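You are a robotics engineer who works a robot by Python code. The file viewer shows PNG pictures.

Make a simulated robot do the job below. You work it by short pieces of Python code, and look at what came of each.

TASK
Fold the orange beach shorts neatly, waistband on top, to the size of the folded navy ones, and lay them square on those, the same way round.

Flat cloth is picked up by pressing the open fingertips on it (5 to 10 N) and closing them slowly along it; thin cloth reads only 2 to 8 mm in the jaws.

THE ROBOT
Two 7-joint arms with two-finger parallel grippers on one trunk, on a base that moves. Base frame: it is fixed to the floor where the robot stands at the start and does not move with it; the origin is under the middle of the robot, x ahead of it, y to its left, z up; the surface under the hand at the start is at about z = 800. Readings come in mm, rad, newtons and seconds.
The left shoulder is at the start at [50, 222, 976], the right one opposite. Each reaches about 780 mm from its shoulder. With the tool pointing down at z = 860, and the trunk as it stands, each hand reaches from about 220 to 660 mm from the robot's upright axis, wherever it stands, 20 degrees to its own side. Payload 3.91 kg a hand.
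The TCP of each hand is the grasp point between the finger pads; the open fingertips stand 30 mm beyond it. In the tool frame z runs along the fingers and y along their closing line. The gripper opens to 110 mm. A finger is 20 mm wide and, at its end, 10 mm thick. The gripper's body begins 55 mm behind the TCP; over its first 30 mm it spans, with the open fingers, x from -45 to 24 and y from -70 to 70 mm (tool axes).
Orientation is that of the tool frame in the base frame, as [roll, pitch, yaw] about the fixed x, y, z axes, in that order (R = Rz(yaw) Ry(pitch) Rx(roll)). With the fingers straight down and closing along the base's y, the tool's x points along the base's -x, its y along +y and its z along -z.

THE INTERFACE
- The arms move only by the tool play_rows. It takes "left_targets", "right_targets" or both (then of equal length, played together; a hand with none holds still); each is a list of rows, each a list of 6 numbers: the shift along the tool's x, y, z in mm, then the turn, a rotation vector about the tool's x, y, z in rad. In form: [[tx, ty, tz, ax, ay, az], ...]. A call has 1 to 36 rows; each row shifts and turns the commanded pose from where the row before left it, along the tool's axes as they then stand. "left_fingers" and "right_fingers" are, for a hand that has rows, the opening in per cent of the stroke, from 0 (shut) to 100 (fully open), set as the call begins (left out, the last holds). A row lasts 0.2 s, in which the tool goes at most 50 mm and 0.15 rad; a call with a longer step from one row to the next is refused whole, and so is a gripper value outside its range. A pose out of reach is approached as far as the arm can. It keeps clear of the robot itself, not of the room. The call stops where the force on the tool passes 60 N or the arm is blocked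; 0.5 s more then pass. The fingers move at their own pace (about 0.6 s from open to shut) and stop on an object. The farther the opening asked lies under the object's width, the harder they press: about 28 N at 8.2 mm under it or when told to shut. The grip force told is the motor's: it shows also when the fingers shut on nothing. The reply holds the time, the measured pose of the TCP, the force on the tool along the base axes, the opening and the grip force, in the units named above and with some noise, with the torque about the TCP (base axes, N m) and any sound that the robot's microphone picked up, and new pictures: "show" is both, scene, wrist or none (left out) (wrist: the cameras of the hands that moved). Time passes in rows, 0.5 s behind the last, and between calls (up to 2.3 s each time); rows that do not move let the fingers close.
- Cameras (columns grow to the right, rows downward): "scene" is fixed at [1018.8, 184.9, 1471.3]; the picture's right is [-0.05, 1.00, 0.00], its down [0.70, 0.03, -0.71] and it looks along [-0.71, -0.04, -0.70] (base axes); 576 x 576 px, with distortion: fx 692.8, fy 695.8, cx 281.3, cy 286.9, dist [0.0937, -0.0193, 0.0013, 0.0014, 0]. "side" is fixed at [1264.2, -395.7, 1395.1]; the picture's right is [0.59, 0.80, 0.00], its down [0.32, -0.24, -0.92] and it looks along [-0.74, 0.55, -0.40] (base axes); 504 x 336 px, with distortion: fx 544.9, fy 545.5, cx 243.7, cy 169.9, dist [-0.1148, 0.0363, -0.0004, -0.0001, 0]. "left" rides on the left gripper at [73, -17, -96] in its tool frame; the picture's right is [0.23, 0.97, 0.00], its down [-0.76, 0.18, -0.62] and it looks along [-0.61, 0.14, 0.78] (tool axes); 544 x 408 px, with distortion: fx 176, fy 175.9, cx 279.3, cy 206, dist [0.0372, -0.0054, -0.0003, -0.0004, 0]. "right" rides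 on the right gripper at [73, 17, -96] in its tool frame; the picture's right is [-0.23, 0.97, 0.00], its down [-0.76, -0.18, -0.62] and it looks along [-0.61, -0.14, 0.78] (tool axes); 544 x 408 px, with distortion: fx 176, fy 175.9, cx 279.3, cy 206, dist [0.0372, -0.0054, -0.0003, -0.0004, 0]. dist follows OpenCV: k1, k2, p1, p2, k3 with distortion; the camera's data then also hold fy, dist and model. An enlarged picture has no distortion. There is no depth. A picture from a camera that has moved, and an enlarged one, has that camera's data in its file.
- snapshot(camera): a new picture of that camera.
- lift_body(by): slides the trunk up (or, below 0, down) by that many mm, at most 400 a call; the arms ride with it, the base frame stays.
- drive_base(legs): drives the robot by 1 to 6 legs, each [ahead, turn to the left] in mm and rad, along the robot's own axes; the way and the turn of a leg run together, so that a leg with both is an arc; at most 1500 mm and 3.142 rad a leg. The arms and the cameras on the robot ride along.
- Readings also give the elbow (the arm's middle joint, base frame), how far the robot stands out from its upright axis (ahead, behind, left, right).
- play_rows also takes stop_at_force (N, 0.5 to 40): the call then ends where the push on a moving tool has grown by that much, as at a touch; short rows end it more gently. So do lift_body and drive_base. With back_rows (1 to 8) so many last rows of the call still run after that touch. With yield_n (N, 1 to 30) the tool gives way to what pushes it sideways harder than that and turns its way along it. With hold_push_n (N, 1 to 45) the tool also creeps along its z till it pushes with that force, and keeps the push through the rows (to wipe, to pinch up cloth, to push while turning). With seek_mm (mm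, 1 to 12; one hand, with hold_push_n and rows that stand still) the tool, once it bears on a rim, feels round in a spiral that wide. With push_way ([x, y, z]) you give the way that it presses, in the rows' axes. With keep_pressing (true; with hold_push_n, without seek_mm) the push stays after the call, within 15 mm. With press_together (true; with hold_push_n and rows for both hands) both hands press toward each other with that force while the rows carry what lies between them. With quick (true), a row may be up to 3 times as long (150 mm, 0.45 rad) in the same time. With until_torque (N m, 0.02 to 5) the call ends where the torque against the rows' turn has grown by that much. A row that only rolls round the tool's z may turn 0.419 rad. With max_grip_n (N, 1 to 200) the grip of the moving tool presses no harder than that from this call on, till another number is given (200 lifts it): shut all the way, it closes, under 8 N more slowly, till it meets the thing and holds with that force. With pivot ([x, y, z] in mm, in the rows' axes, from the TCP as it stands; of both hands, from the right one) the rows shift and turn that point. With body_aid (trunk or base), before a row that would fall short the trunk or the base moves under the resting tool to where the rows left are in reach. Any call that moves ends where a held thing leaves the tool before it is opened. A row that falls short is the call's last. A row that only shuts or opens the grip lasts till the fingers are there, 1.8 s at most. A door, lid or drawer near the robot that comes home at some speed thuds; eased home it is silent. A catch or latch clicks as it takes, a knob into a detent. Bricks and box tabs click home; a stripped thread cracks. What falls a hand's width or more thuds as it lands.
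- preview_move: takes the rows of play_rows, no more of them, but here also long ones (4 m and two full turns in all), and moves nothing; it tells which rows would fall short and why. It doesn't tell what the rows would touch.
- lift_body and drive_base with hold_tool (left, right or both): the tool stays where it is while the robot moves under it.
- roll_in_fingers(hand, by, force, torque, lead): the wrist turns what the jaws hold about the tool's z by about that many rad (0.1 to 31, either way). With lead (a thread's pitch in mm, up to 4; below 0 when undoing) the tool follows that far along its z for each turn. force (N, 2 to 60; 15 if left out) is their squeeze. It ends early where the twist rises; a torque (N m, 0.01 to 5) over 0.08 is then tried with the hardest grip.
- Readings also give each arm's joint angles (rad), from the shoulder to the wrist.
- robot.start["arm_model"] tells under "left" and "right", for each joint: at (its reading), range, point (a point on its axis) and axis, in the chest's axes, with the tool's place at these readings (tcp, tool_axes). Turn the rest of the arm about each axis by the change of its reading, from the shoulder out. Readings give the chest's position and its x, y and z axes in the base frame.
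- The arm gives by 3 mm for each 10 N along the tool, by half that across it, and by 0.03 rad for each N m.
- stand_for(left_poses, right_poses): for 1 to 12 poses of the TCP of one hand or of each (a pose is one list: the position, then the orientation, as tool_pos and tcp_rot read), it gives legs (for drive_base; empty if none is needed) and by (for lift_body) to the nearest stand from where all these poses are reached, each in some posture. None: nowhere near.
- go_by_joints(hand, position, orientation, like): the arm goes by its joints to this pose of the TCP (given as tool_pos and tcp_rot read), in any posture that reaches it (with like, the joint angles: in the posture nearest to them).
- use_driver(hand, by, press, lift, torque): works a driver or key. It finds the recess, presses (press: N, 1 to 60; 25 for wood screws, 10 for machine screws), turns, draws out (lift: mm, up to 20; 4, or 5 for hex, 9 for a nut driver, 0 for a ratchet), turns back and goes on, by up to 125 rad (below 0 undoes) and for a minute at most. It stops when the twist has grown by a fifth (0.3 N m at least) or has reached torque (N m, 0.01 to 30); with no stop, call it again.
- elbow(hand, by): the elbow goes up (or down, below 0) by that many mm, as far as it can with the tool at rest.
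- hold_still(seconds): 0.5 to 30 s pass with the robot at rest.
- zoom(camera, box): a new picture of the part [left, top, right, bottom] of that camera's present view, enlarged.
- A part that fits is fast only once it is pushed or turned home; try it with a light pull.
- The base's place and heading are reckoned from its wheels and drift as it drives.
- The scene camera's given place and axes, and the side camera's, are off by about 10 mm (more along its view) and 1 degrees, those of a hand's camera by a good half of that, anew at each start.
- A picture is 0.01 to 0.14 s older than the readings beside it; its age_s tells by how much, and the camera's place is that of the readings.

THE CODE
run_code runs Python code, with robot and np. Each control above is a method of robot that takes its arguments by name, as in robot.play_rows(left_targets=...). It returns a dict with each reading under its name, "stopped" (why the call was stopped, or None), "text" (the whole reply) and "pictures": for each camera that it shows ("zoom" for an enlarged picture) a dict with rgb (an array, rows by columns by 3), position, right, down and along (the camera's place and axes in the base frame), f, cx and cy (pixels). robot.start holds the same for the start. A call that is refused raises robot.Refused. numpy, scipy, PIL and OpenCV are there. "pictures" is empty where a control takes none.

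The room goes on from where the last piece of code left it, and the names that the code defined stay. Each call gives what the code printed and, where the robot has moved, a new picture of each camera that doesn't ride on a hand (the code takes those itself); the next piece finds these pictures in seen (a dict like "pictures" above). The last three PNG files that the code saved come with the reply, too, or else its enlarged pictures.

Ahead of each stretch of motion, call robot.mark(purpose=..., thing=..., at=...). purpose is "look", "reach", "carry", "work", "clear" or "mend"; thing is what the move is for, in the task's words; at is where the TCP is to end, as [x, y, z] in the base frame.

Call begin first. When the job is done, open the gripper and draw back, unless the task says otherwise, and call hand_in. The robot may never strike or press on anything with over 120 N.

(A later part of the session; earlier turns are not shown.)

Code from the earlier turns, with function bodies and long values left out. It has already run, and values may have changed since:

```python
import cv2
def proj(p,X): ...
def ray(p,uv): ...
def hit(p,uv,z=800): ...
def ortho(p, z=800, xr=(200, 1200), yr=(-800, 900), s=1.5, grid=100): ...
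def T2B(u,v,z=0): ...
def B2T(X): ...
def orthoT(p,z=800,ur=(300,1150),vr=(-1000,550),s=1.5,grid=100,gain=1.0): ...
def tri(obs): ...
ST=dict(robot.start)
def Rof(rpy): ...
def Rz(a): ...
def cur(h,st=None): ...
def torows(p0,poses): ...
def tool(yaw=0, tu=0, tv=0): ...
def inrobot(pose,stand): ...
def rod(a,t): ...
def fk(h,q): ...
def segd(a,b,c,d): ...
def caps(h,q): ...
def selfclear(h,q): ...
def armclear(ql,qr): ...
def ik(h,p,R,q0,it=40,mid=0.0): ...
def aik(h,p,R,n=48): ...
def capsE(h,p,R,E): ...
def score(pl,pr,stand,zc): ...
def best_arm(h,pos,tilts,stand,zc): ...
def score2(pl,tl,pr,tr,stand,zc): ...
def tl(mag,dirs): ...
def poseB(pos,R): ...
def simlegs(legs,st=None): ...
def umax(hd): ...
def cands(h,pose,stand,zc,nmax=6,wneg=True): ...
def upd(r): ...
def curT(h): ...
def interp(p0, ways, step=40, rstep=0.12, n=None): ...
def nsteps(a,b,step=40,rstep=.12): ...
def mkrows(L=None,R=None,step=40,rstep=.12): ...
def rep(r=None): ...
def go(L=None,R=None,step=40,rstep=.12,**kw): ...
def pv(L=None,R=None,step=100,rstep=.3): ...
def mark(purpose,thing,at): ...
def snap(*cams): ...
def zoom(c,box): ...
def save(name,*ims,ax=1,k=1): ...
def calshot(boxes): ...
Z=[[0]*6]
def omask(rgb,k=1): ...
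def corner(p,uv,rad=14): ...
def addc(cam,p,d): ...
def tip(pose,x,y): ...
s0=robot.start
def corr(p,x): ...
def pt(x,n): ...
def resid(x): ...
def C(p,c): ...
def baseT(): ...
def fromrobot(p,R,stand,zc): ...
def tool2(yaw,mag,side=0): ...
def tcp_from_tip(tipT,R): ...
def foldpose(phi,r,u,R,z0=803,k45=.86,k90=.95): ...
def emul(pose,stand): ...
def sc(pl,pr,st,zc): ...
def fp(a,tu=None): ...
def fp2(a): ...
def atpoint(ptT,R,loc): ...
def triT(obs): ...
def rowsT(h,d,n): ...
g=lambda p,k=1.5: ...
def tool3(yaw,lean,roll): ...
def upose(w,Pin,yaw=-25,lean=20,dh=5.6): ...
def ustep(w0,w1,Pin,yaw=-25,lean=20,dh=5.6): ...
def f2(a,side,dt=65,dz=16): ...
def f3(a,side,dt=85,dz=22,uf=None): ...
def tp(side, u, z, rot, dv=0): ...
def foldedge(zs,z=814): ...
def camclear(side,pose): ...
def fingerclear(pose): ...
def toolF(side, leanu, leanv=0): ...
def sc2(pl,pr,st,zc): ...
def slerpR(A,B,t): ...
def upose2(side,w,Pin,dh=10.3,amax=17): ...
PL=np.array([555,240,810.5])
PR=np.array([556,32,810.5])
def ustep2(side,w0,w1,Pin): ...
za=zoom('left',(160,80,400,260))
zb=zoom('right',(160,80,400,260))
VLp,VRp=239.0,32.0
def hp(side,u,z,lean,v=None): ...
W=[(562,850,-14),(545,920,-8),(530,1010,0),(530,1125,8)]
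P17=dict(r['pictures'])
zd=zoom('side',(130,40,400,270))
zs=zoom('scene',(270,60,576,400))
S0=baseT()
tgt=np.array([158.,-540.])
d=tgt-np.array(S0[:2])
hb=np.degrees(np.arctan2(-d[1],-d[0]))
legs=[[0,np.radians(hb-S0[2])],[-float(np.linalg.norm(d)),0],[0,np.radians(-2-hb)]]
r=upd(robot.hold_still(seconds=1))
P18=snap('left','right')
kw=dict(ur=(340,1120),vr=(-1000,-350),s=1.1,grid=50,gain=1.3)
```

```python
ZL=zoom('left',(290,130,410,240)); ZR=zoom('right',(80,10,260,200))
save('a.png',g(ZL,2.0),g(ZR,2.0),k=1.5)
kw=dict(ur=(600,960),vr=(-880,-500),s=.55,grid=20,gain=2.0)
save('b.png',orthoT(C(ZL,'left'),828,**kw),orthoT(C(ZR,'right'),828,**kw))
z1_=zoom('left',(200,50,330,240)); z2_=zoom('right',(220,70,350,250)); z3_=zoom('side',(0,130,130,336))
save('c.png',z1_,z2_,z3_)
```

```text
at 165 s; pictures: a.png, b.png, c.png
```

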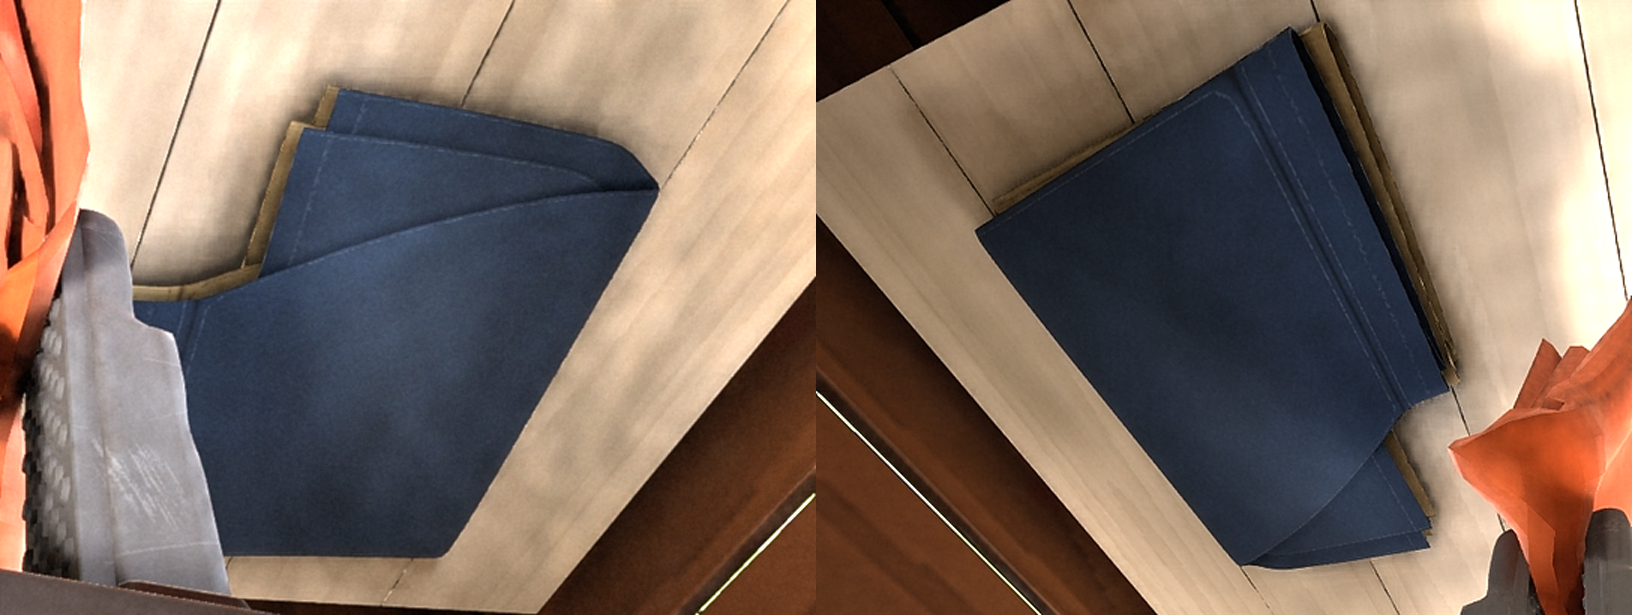

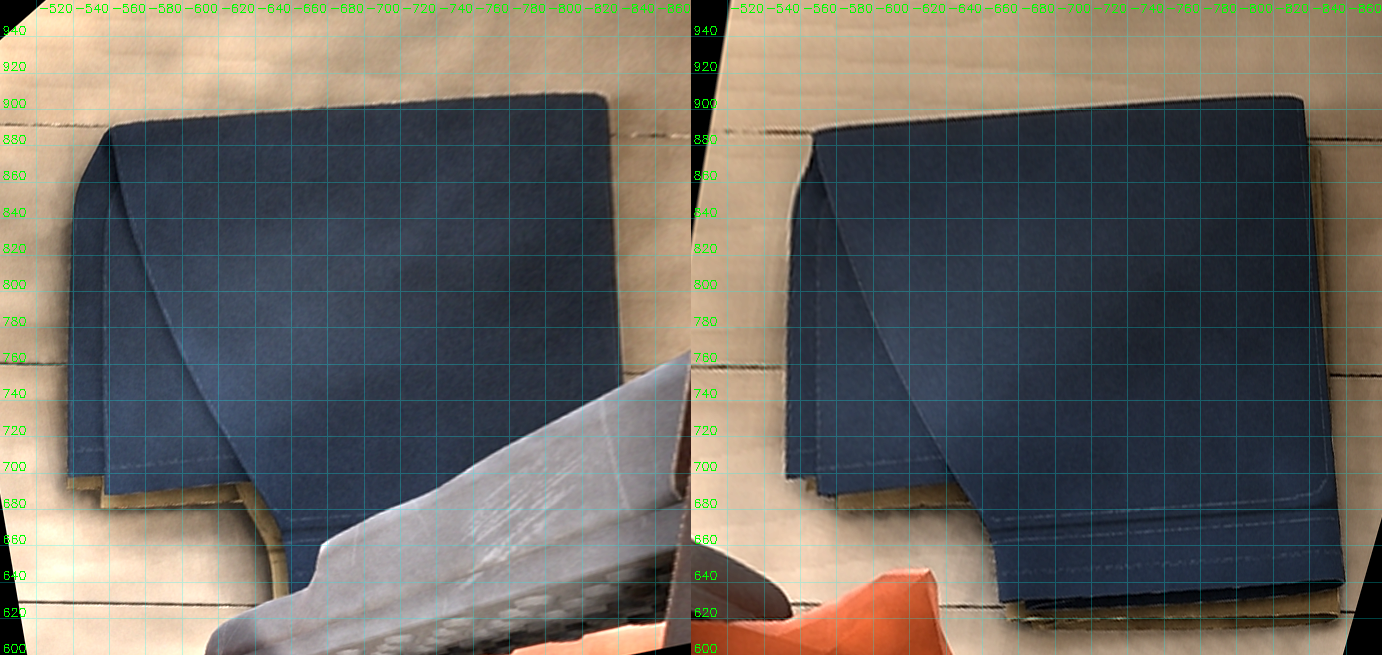

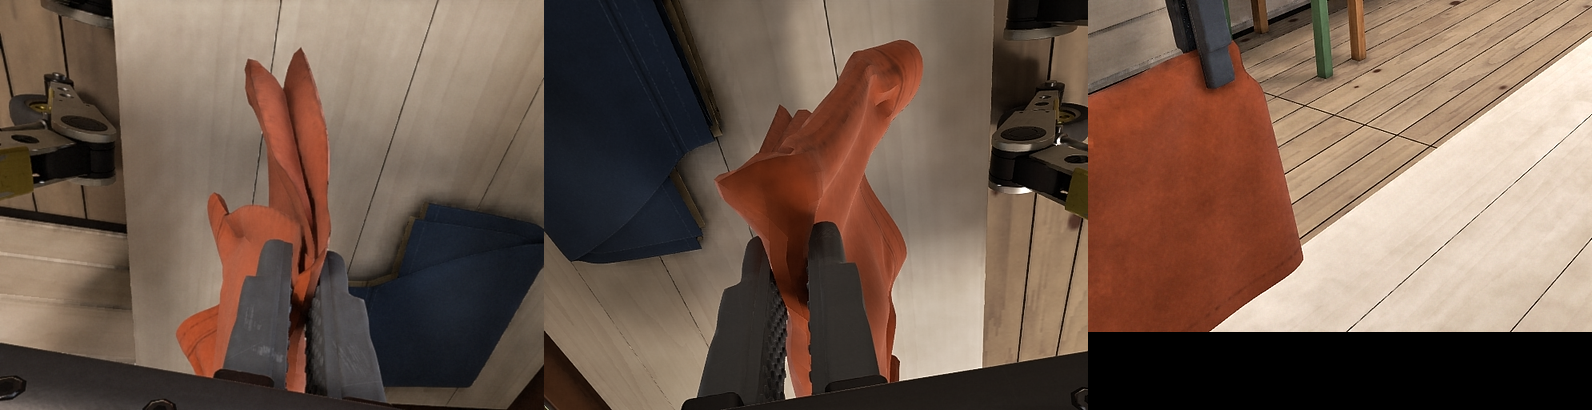

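```python
r=upd(robot.drive_base(legs=[[130,0]])); rep(r)
PSI=np.radians(4.3); O=np.array([908.,-836.])
def nv(a,b): return O+a*np.array([np.cos(PSI),np.sin(PSI)])+b*np.array([-np.sin(PSI),np.cos(PSI)])
BL,BR=241.,34.5
def pp(side,a,z,lean,lv=0):
    R=Rz(PSI)@toolF(side,lean,lv if side=='L' else 0); u,v=nv(a,BL if side=='L' else BR)
    return tcp_from_tip((u,v,z),R),R
PATH=[(-285,1105,0),(-275,1068,-3),(-231,1022,-3),(-185,998,2),(-130,953,10),(-72,900,17),(-38,864,21),(-29,853,22)]
pv([pp('L',*w) for w in PATH],[pp('R',*w) for w in PATH],step=200)
print([pp('L',*w)[0].round() for w in PATH])
r=go([pp('L',*PATH[0])],[pp('R',*PATH[0])],step=22,show='wrist')
r=upd(robot.hold_still(seconds=0.5))
P19=snap('left','right')
save('a.png',P19['left'],P19['right'],k=1.4)
kw=dict(ur=(520,980),vr=(-920,-480),s=.7,grid=20,gain=1.8)
save('b.png',orthoT(C(P19['left'],'left'),828,**kw),orthoT(C(P19['right'],'right'),828,**kw))
print(ST['stands out'],B2T(ST['right_elbow']))
```

```text
stopped: None | clock 166.8
left [ 624.9 -495.7 1149. ] lean u,v [ 7.5 -0. ] y-axis [ 0.99 -0.03  0.13] F [-0.2, -1.4, -2.7] w 8.0 g 15.0 q [1.99, 0.524, -1.445, 1.836, 1.883, -1.77, -0.157]
right [ 618.8 -701.7 1149.4] lean u,v [ 7.9 -0.6] y-axis [-0.99  0.02 -0.14] F [-0.3, 0.8, -1.9] w 10.1 g 15.5 q [2.339, 0.607, -1.888, 1.852, 2.077, -1.497, -0.492]
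base (232, -546, -5) chest z 1157.0
every row is in reach
[array([ 606., -617., 1135.]), array([ 617., -616., 1098.]), array([ 661., -613., 1052.]), array([ 704., -610., 1028.]), array([ 755., -606.,  983.]), array([ 809., -602.,  929.]), array([ 841., -599.,  892.]), array([ 850., -599.,  881.])]
stopped: None | clock 169.6
left [ 606.7 -616.7 1134.7] lean u,v [ 0.2 -0.2] y-axis [1.   0.07 0.  ] F [-0.3, 0.2, -1.1] w 7.7 g 14.9 q [1.962, 0.122, -1.473, 1.515, 1.95, -1.728, 0.035]
right [ 622.1 -820.4 1135. ] lean u,v [ 0.2 -0.4] y-axis [-1.   -0.08 -0.  ] F [0.4, 0.5, -0.5] w 10.1 g 15.3 q [2.293, 0.885, -1.951, 1.782, 2.035, -1.674, -0.899]
base (233, -546, -5) chest z 1157.4
[470.0, 290.0, 300.0, 510.0] [  399.04021929 -1003.40017111  1286.        ]
at 171 s; pictures: scene, side, a.png, b.png
```

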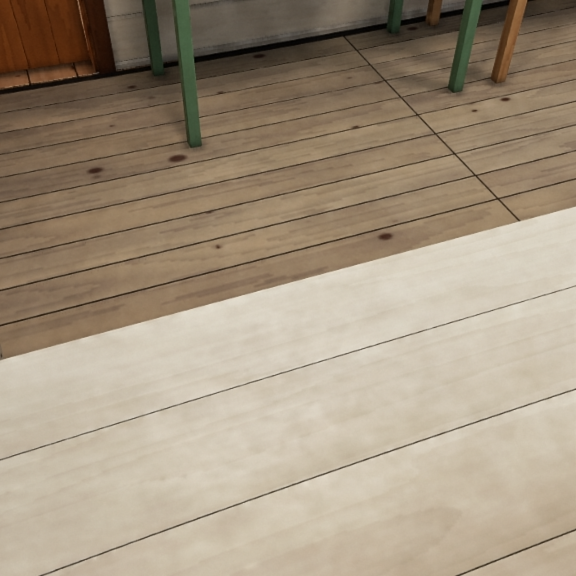

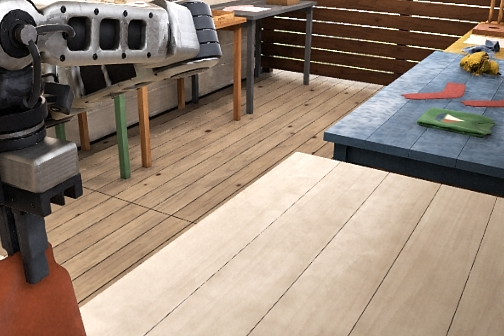

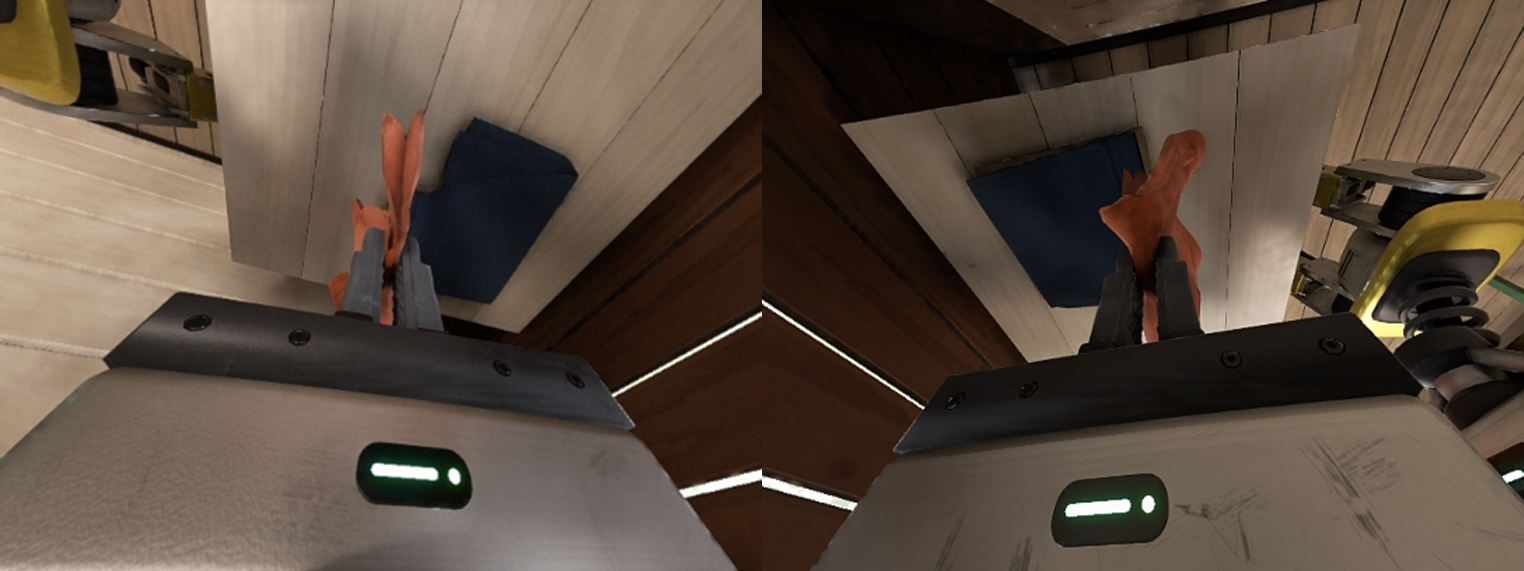

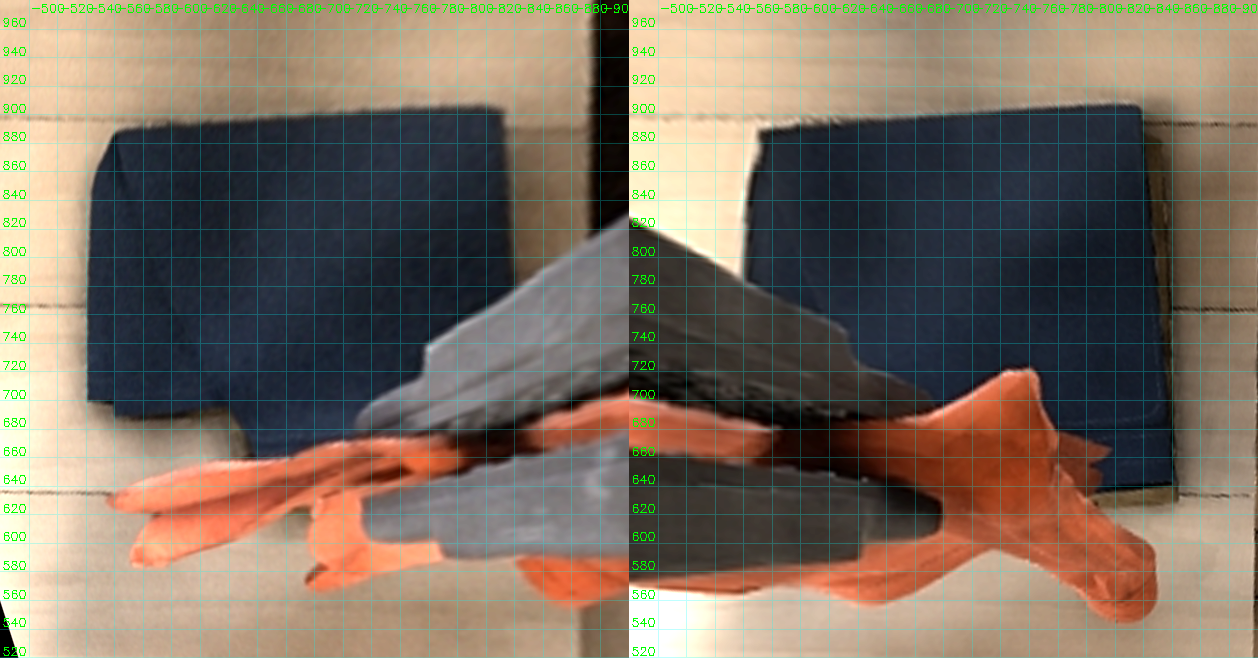

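```python
pr=C(P19['right'],'right');pl=C(P19['left'],'left')
zw_=zoom('right',(150,0,400,90)); save('a.png',g(zw_,1.8),k=1.6)
save('b.png',orthoT(C(zw_,'right'),0,ur=(300,1100),vr=(-1250,-900),s=1.2,grid=50,gain=1.8))
ZL=zoom('left',(280,70,430,230)); ZR=zoom('right',(135,80,300,230))
def bmask(im):
    im=im.astype(float); return (im[...,2]>im[...,0]*1.15)
for nm,p in (('L',C(ZL,'left')),('R',C(ZR,'right'))):
    im=orthoT(p,828,ur=(600,960),vr=(-900,-500),s=.5,grid=0); m=bmask(cv2.GaussianBlur(im,(5,5),0))
    far=[(v,960-.5*np.argmax(m[:,int((-500-v)/.5)])) for v in (-580,-640,-700,-760,-810)]
    rt=[(u,-500-.5*np.nonzero(m[int((960-u)/.5)])[0].max()) for u in (890,850,800,720,660) if m[int((960-u)/.5)].any()]
    lf=[(u,-500-.5*np.nonzero(m[int((960-u)/.5)])[0].min()) for u in (885,850,800,720) if m[int((960-u)/.5)].any()]
    print(nm,far,rt,lf)
```

```text
L [(-580, np.float64(891.0)), (-640, np.float64(895.0)), (-700, np.float64(900.0)), (-760, np.float64(904.0)), (-810, np.float64(906.0))] [(890, np.float64(-832.5)), (850, np.float64(-835.0)), (800, np.float64(-837.0)), (720, np.float64(-775.5)), (660, np.float64(-672.0))] [(885, np.float64(-559.5)), (850, np.float64(-545.5)), (800, np.float64(-543.0)), (720, np.float64(-541.5))]
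R [(-580, np.float64(888.0)), (-640, np.float64(893.5)), (-700, np.float64(898.0)), (-760, np.float64(903.0)), (-810, np.float64(906.0))] [(890, np.float64(-837.5)), (850, np.float64(-841.5)), (800, np.float64(-846.5)), (720, np.float64(-854.0)), (660, np.float64(-859.5))] [(885, np.float64(-570.5)), (850, np.float64(-563.0)), (800, np.float64(-560.5)), (720, np.float64(-656.5))]
at 172 s; pictures: a.png, b.png
```

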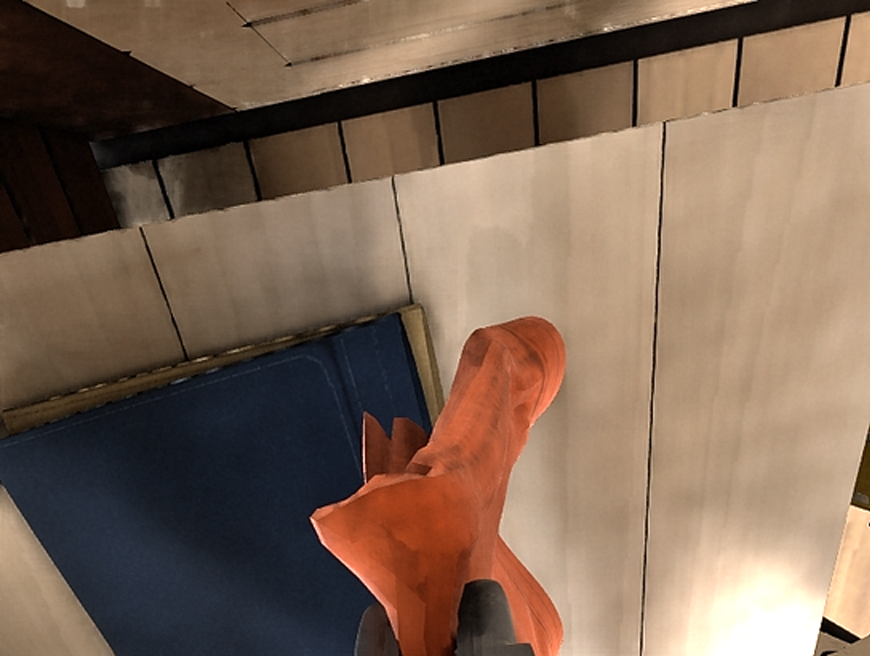

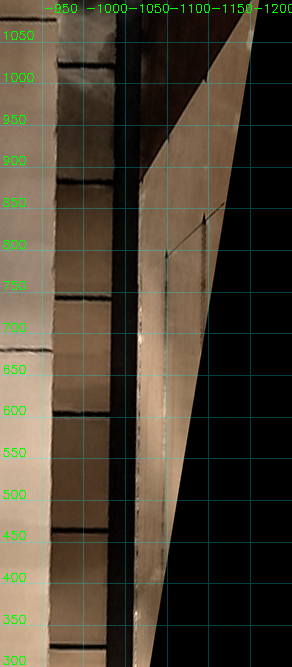

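```python
r=upd(robot.elbow(hand='right',by=45)); print(r['stopped'],B2T(ST['right_elbow']).round(),ST['right_force'],curT('right')[0].round(1))
O=np.array([907.,-836.])
r=go([pp('L',*w) for w in ((-275,1070,-2),(-238,1032,-3))],[pp('R',*w) for w in ((-275,1070,-2),(-238,1032,-3))],step=14,show='wrist')
print(B2T(ST['right_elbow']).round())
P20=dict(r['pictures'])
za=zoom('left',(170,20,430,215)); zb=zoom('right',(130,20,390,215))
save('a.png',g(za,1.5),g(zb,1.7),k=1.4)
kw=dict(ur=(520,980),vr=(-920,-480),s=.7,grid=20,gain=1.8)
save('b.png',orthoT(C(P20['left'],'left'),828,**kw),orthoT(C(P20['right'],'right'),828,**kw))
```

```text
None [ 382. -985. 1327.] [0.9, 0.5, -0.8] [ 621.1 -823.  1135. ]
stopped: None | clock 175.4
left [ 653.6 -611.5 1061.4] lean u,v [-3.2 -0.5] y-axis [ 1.    0.08 -0.06] F [0.7, -1.1, -1.5] w 7.7 g 14.9 q [1.801, 0.141, -1.559, 1.426, 1.845, -1.649, -0.11]
right [ 667.7 -818.3 1062.1] lean u,v [-3.   0.1] y-axis [-1.   -0.07  0.05] F [-0.7, 1.3, -1.7] w 10.1 g 15.2 q [2.21, 0.733, -2.168, 1.637, 2.058, -1.463, -1.011]
base (233, -546, -5) chest z 1156.9
[ 437. -975. 1286.]
at 176 s; pictures: scene, side, a.png, b.png
```

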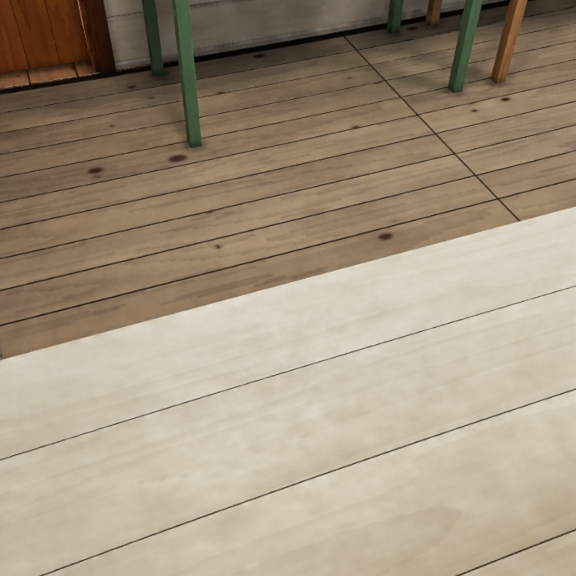

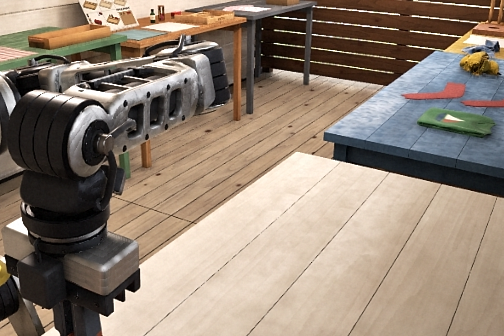

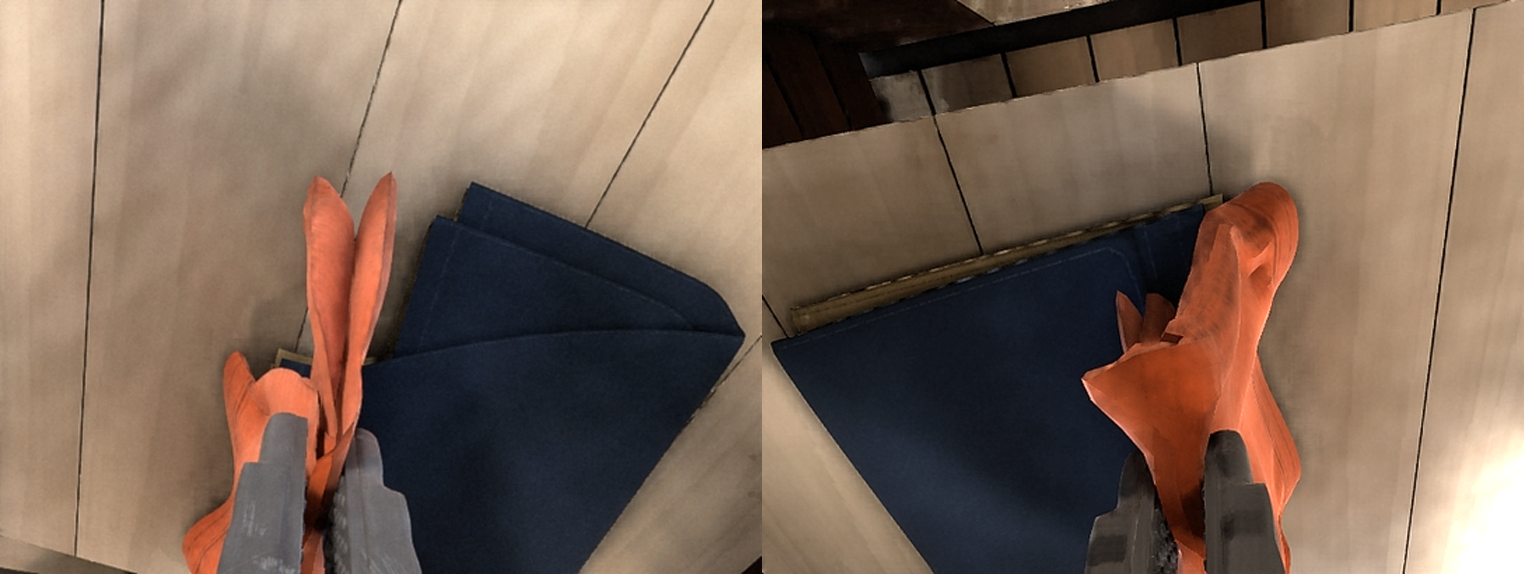

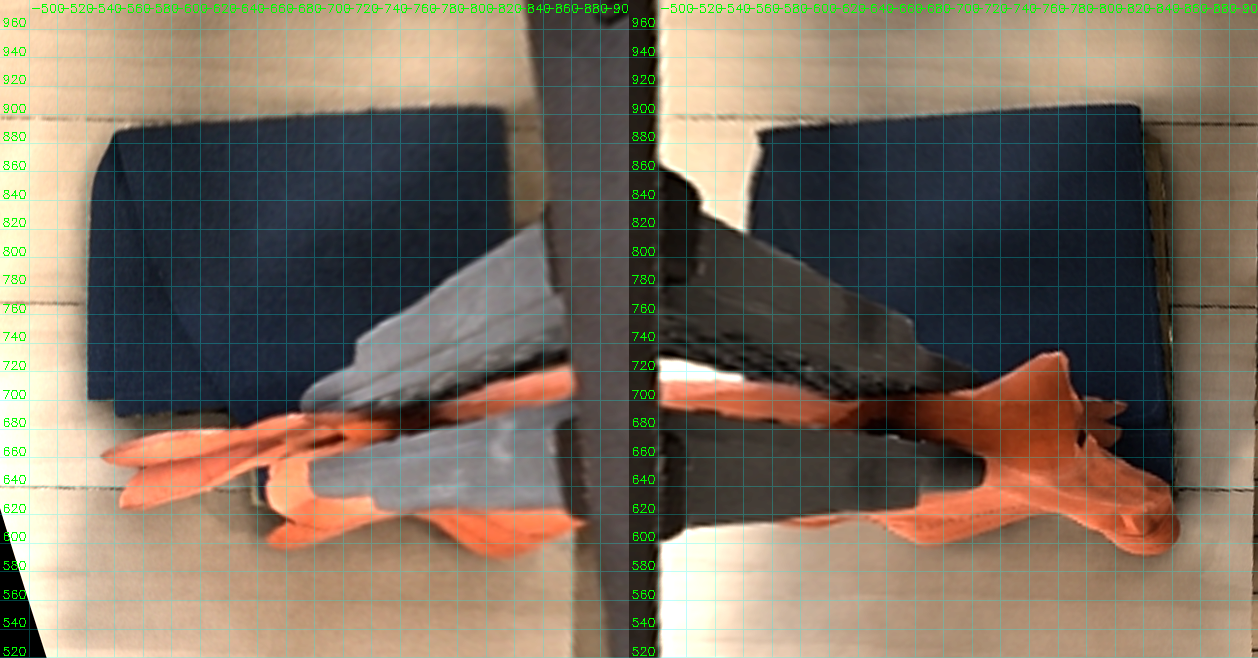

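```python
import inspect
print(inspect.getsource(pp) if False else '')
print(curT('left'), curT('right'))
ps=snap('left','right')
print(type(ps))
```

```text
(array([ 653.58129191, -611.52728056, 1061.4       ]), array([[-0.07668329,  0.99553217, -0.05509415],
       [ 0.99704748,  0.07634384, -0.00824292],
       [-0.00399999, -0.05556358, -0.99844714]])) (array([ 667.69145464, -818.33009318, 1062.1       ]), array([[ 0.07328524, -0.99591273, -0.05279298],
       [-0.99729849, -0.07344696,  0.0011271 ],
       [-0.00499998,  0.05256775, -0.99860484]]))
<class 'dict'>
at 177 s; pictures: none, as the robot has not moved
```

```python
print(ps.keys())
save('a.png', g(ps['left'],1.3), g(ps['right'],1.3), k=2, ax=0)
print(ST.keys() if isinstance(ST,dict) else type(ST))
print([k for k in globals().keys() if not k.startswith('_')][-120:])
```

```text
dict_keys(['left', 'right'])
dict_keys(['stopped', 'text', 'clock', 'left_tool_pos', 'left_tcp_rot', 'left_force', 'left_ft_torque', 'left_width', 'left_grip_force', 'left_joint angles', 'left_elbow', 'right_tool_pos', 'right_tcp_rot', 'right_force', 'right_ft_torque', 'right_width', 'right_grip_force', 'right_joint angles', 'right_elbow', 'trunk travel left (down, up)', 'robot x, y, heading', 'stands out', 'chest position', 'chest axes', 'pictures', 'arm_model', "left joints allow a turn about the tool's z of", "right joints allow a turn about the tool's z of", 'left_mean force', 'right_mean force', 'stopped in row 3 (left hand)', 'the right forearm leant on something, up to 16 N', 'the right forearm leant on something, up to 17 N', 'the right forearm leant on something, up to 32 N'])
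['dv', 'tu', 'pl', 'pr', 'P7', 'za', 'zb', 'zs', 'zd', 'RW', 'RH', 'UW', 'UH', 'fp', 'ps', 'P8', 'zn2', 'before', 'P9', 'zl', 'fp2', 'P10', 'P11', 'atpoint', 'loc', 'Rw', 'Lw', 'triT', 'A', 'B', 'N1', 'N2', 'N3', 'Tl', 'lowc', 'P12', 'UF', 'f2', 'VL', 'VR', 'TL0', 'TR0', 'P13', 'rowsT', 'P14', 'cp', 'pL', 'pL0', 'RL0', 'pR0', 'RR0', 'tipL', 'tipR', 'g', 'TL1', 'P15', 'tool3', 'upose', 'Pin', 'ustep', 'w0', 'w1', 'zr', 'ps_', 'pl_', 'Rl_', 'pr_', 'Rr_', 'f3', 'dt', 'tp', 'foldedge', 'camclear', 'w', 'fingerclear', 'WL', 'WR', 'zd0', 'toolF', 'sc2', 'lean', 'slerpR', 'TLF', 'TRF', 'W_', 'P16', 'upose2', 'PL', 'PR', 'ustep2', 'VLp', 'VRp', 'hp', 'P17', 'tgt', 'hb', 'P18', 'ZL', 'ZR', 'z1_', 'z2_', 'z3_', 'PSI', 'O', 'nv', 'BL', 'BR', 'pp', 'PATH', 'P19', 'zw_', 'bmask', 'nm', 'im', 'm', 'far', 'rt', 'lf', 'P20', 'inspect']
at 177 s; pictures: a.png
```

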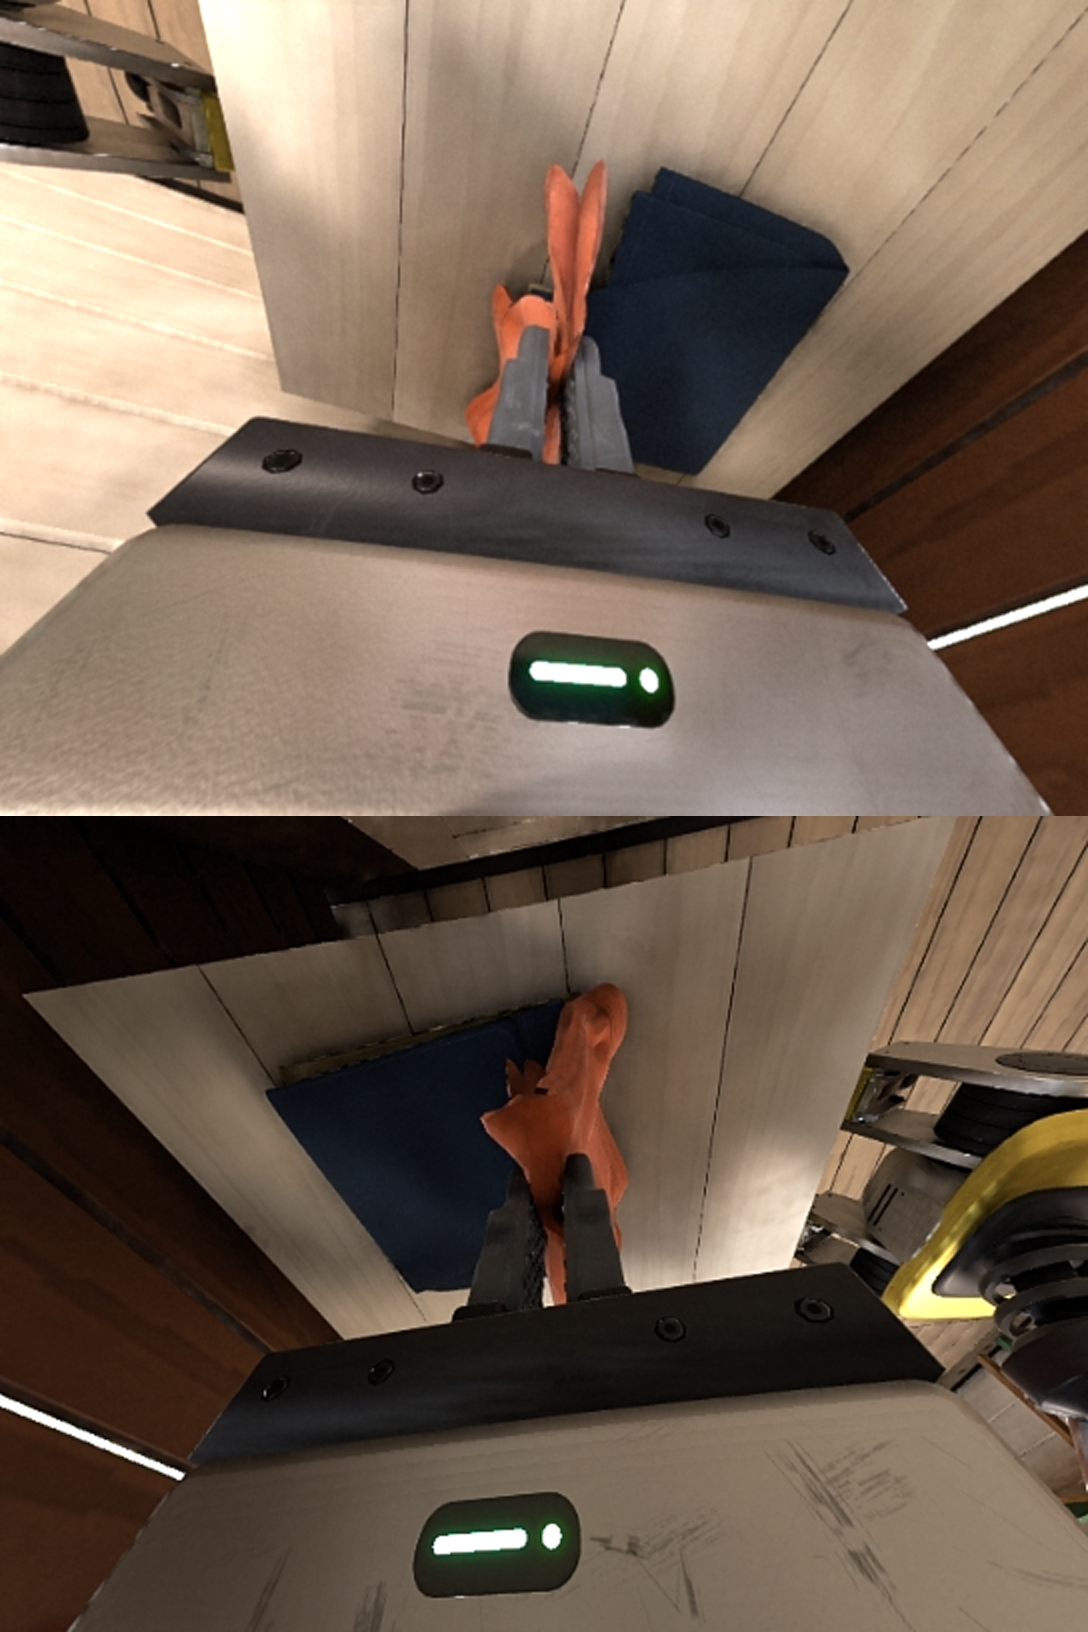

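```python
_known=set(ST.keys())-{k for k in ST if 'leant' in k or k.startswith('stopped in')}
_upd0=upd
def upd(r):
    for k in r:
        if k not in _known: print('NOTICE:',k,r[k])
    return _upd0(r)
now=snap('scene','side')
print(s0['pictures'].keys())
a=s0['pictures']['scene']['rgb']; b=now['scene']['rgb']
from PIL import Image
Image.fromarray(np.hstack([a,b]).astype(np.uint8)).resize((1728,864)).save('a.png')
a=s0['pictures']['side']['rgb']; b=now['side']['rgb']
Image.fromarray(np.vstack([a,b]).astype(np.uint8)).resize((1008,1344)).save('b.png')
```

```text
dict_keys(['scene', 'right', 'left', 'side'])
at 177 s; pictures: a.png, b.png
```

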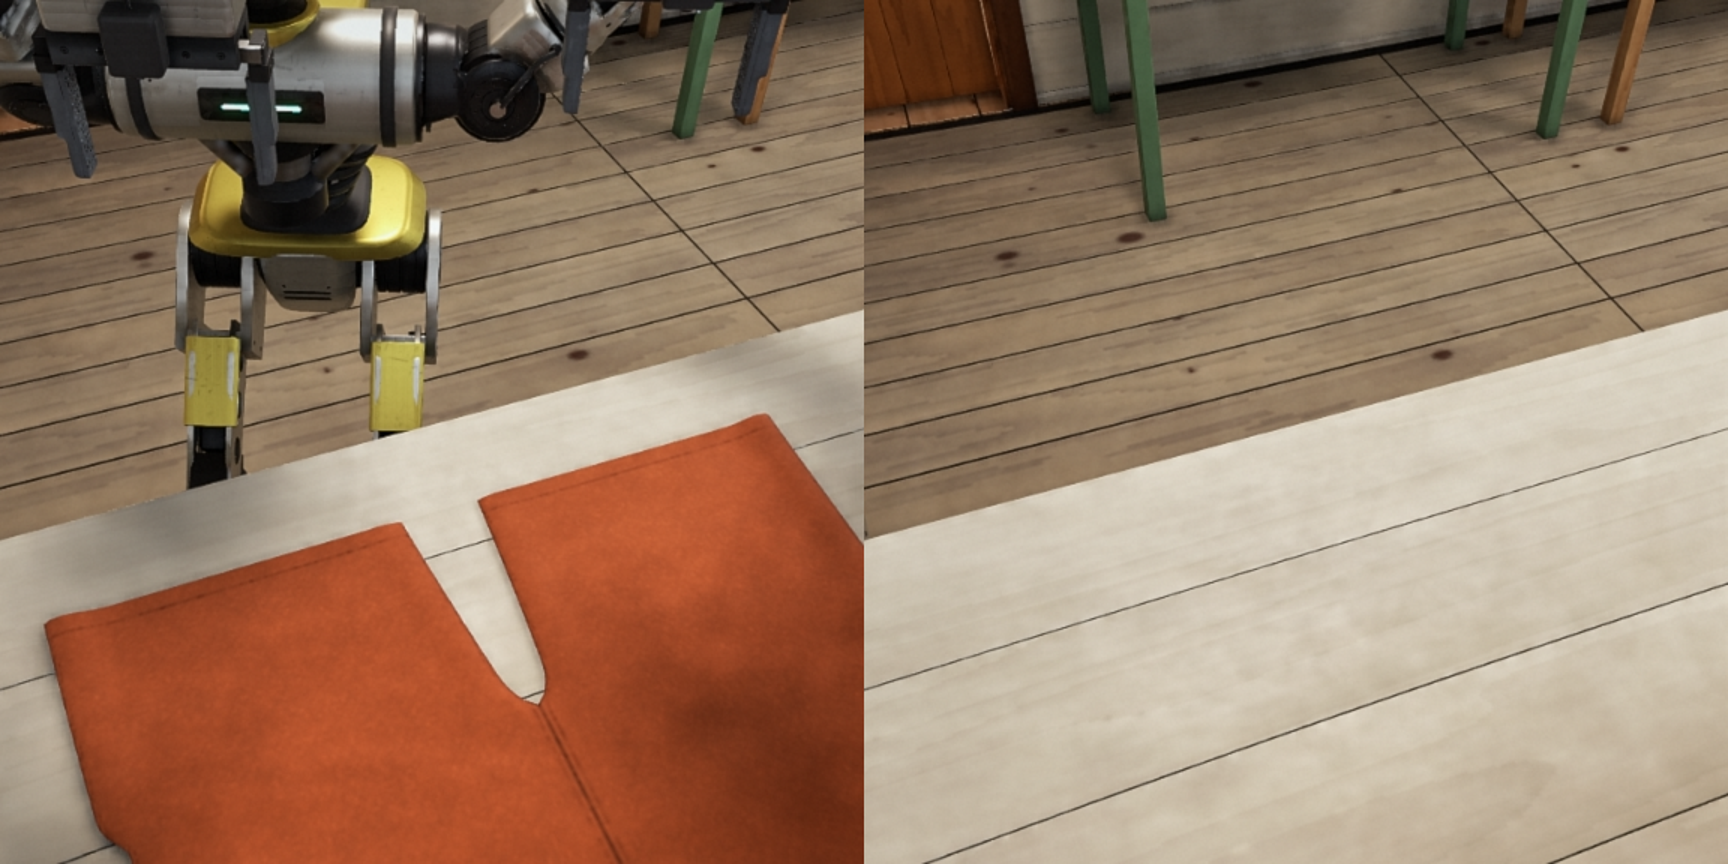

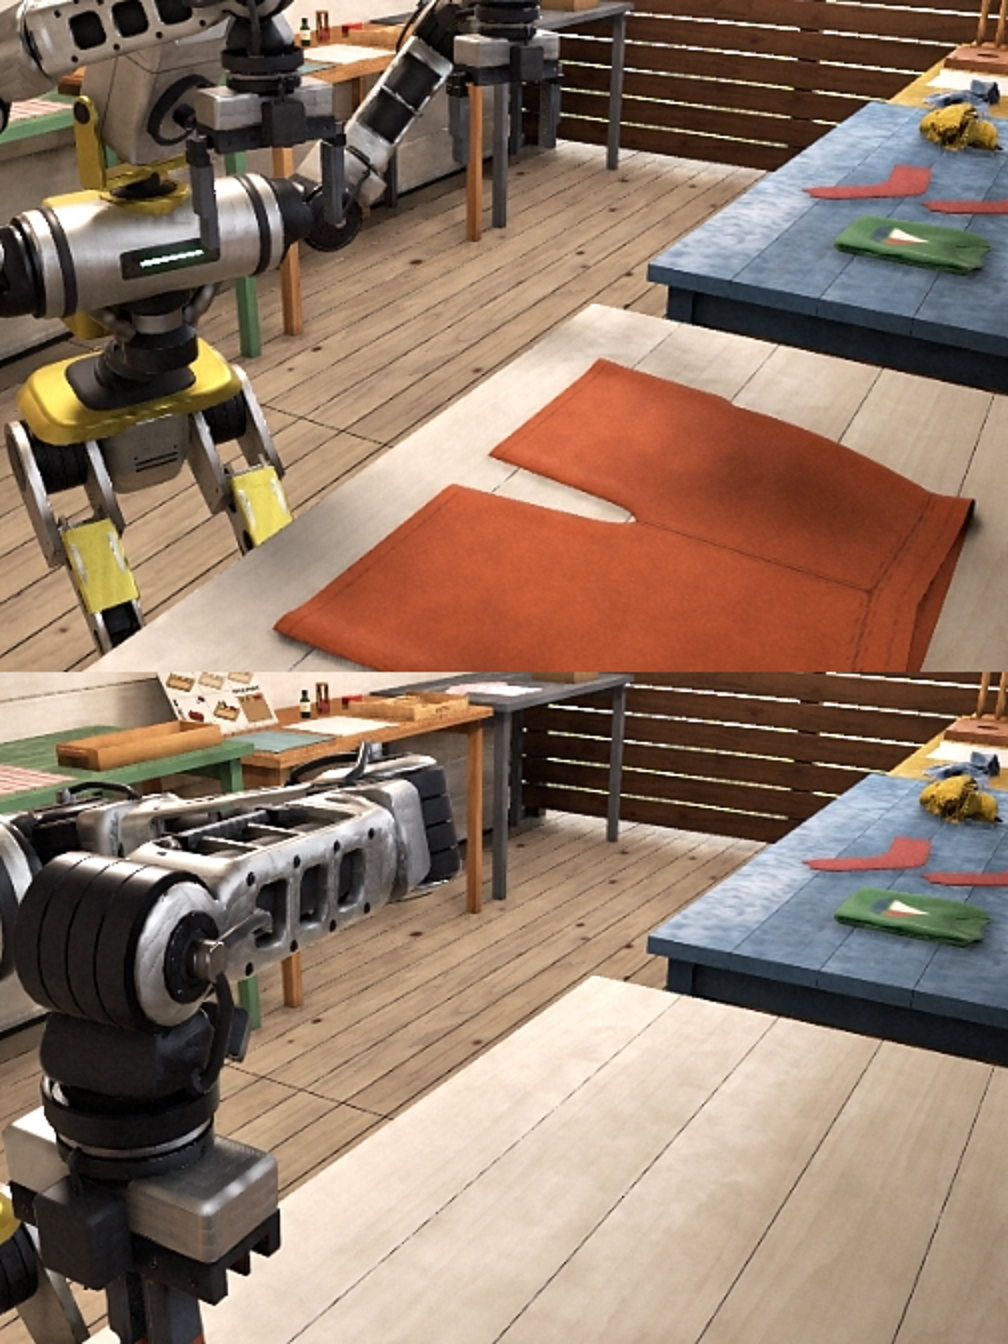

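```python
W=[(-231,1022,-3),(-185,998,2),(-130,953,10)]
L=[pp('L',*w) for w in W]; R=[pp('R',*w) for w in W]
for x in L+R: print(np.round(x[0]))
mark('carry','orange beach shorts',pp('R',-29,853,22)[0])
r=go(L,R,step=14)
print(r['text'] if r else ST['text'])
P21=snap('left','right')
save('a.png', g(P21['left'],1.3), g(P21['right'],1.5), k=2, ax=0)
print('elbow R',B2T(ST['right_elbow']))
```

```text
[ 660. -613. 1052.]
[ 703. -610. 1028.]
[ 754. -606.  983.]
[ 676. -819. 1052.]
[ 719. -816. 1028.]
[ 770. -812.  983.]
stopped: None | clock 179.8
left [ 753.9 -606.   982. ] lean u,v [9.8 1. ] y-axis [0.98 0.07 0.17] F [-0.9, -0.2, -0.2] w 7.7 g 15.5 q [1.691, 0.084, -1.716, 1.199, 1.564, -1.442, -0.291]
right [ 769.3 -812.2  982.2] lean u,v [9.6 0.7] y-axis [-0.98 -0.08 -0.17] F [-0.1, 0.8, -1.8] w 10.1 g 15.4 q [1.936, 0.597, -2.129, 1.372, 1.861, -1.159, -1.066]
base (233, -546, -5) chest z 1156.5
clock: 179.8
left_tool_pos: [928.9, -269.7, 982.0]
left_tcp_rot: [2.969, -0.005, 2.038]
left_force: [-0.9, -0.2, -0.2]
left_ft_torque: [-0.18, -0.1, 0.08]
left_width: 7.7
left_grip_force: 15.5
left_joint angles: [1.691, 0.084, -1.716, 1.199, 1.564, -1.442, -0.291]
left_elbow: [685.0, -94.0, 1189.0]
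right_tool_pos: [1022.4, -454.2, 982.2]
right_tcp_rot: [-2.974, 0.0, -1.1]
right_force: [-0.1, 0.8, -1.8]
right_ft_torque: [-0.17, 0.1, -0.09]
right_width: 10.1
right_grip_force: 15.4
right_joint angles: [1.936, 0.597, -2.129, 1.372, 1.861, -1.159, -1.066]
right_elbow: [815.0, -685.0, 1238.0]
left joints allow a turn about the tool's z of: [2.618, -3.316]
right joints allow a turn about the tool's z of: [4.189, -1.92]
trunk travel left (down, up): [-399.0, 83.0]
robot x, y, heading: [424.9, -414.8, 0.308]
stands out: [610.0, 290.0, 290.0, 450.0]
chest position: [423.1, -415.3, 1156.5]
chest axes: [[0.9533, 0.3019, 0.0], [-0.3019, 0.9533, 0.0001], [0.0001, -0.0001, 1.0]]
elbow R [ 489.17403093 -945.59968669 1238.        ]
at 180 s; pictures: scene, side, a.png
```

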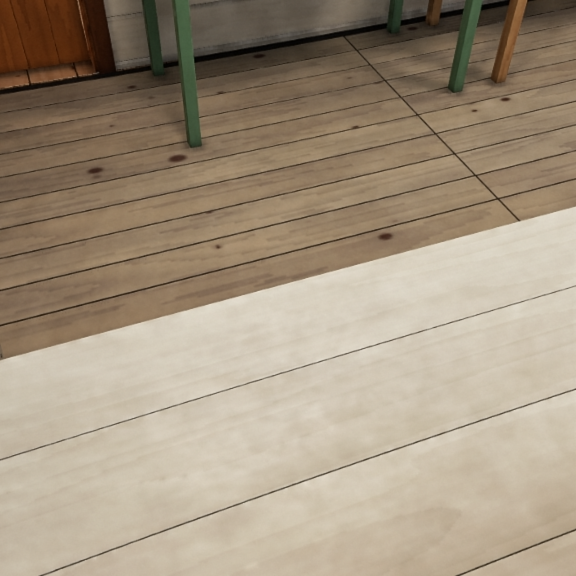

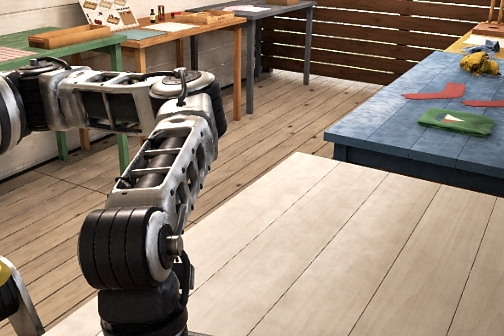

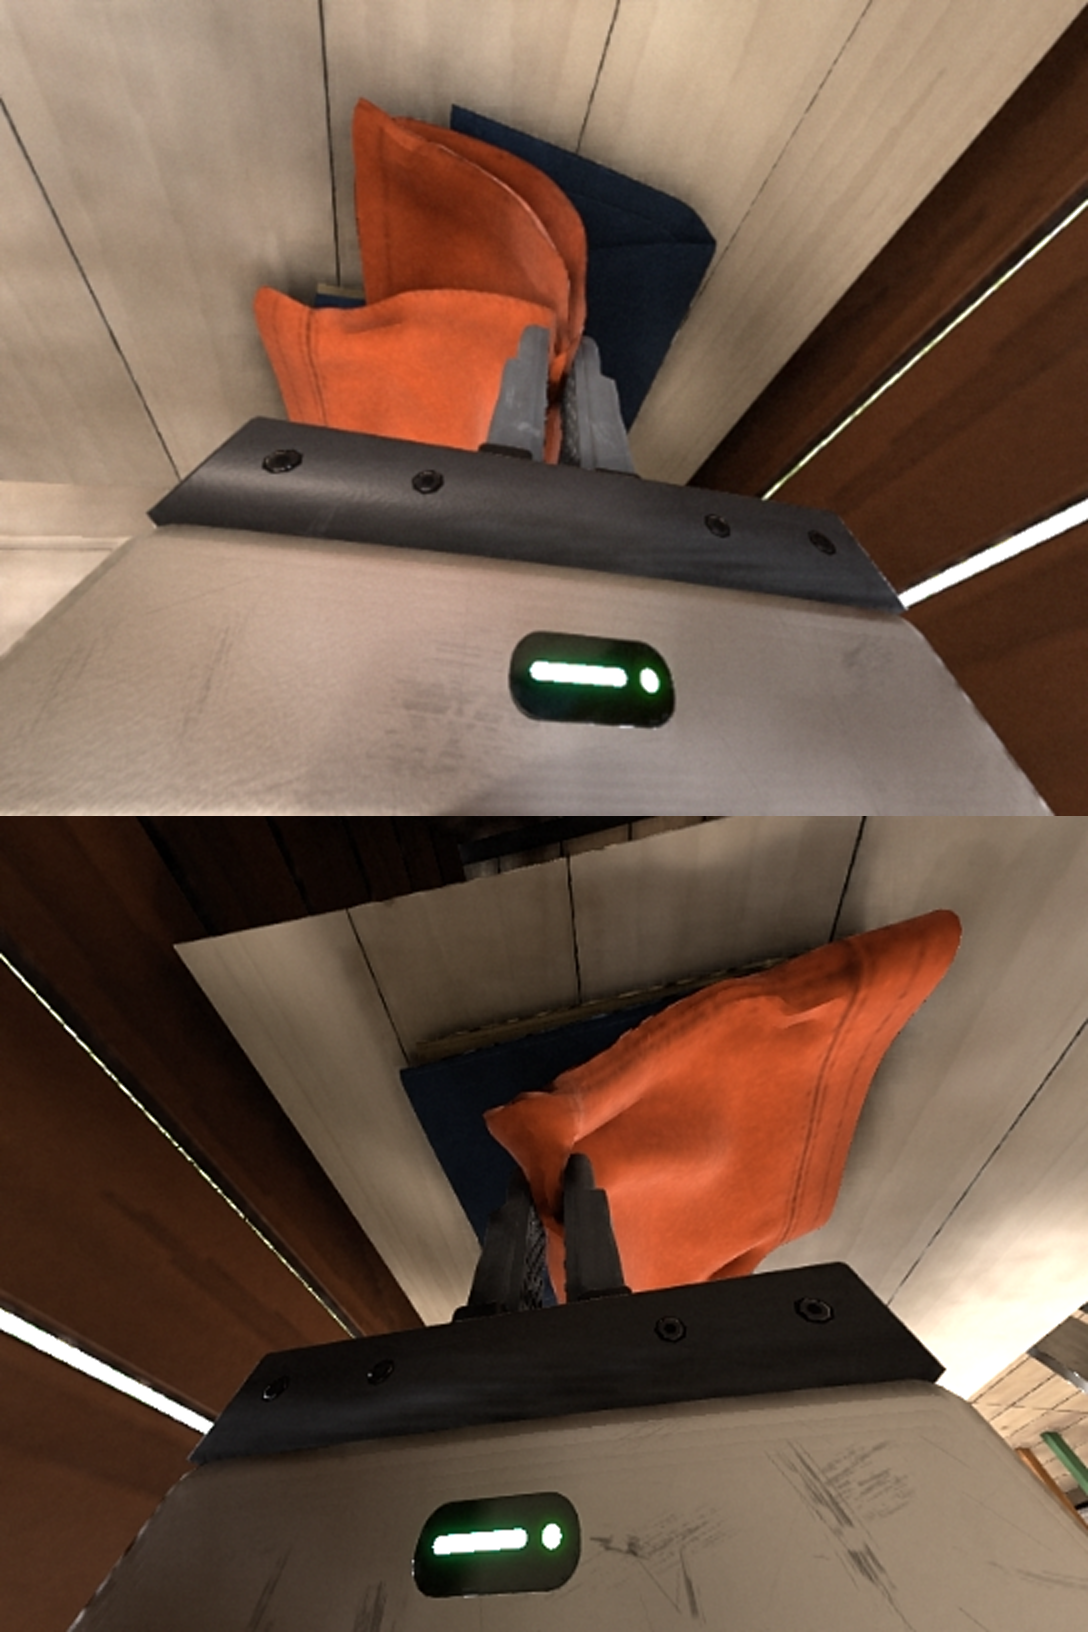

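```python
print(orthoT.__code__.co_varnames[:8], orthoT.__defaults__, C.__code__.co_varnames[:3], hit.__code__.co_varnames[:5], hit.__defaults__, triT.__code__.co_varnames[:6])
a=orthoT(C(P21['left'],'left'),830,(520,960),(-940,-480),2,50,1.3)
b=orthoT(C(P21['right'],'right'),830,(520,960),(-940,-480),2,50,1.7)
save('a.png',a,b,k=1,ax=1)
```

```text
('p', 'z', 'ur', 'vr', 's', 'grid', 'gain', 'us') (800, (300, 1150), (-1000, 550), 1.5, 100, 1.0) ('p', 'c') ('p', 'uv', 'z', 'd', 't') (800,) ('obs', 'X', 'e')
at 180 s; pictures: a.png
```

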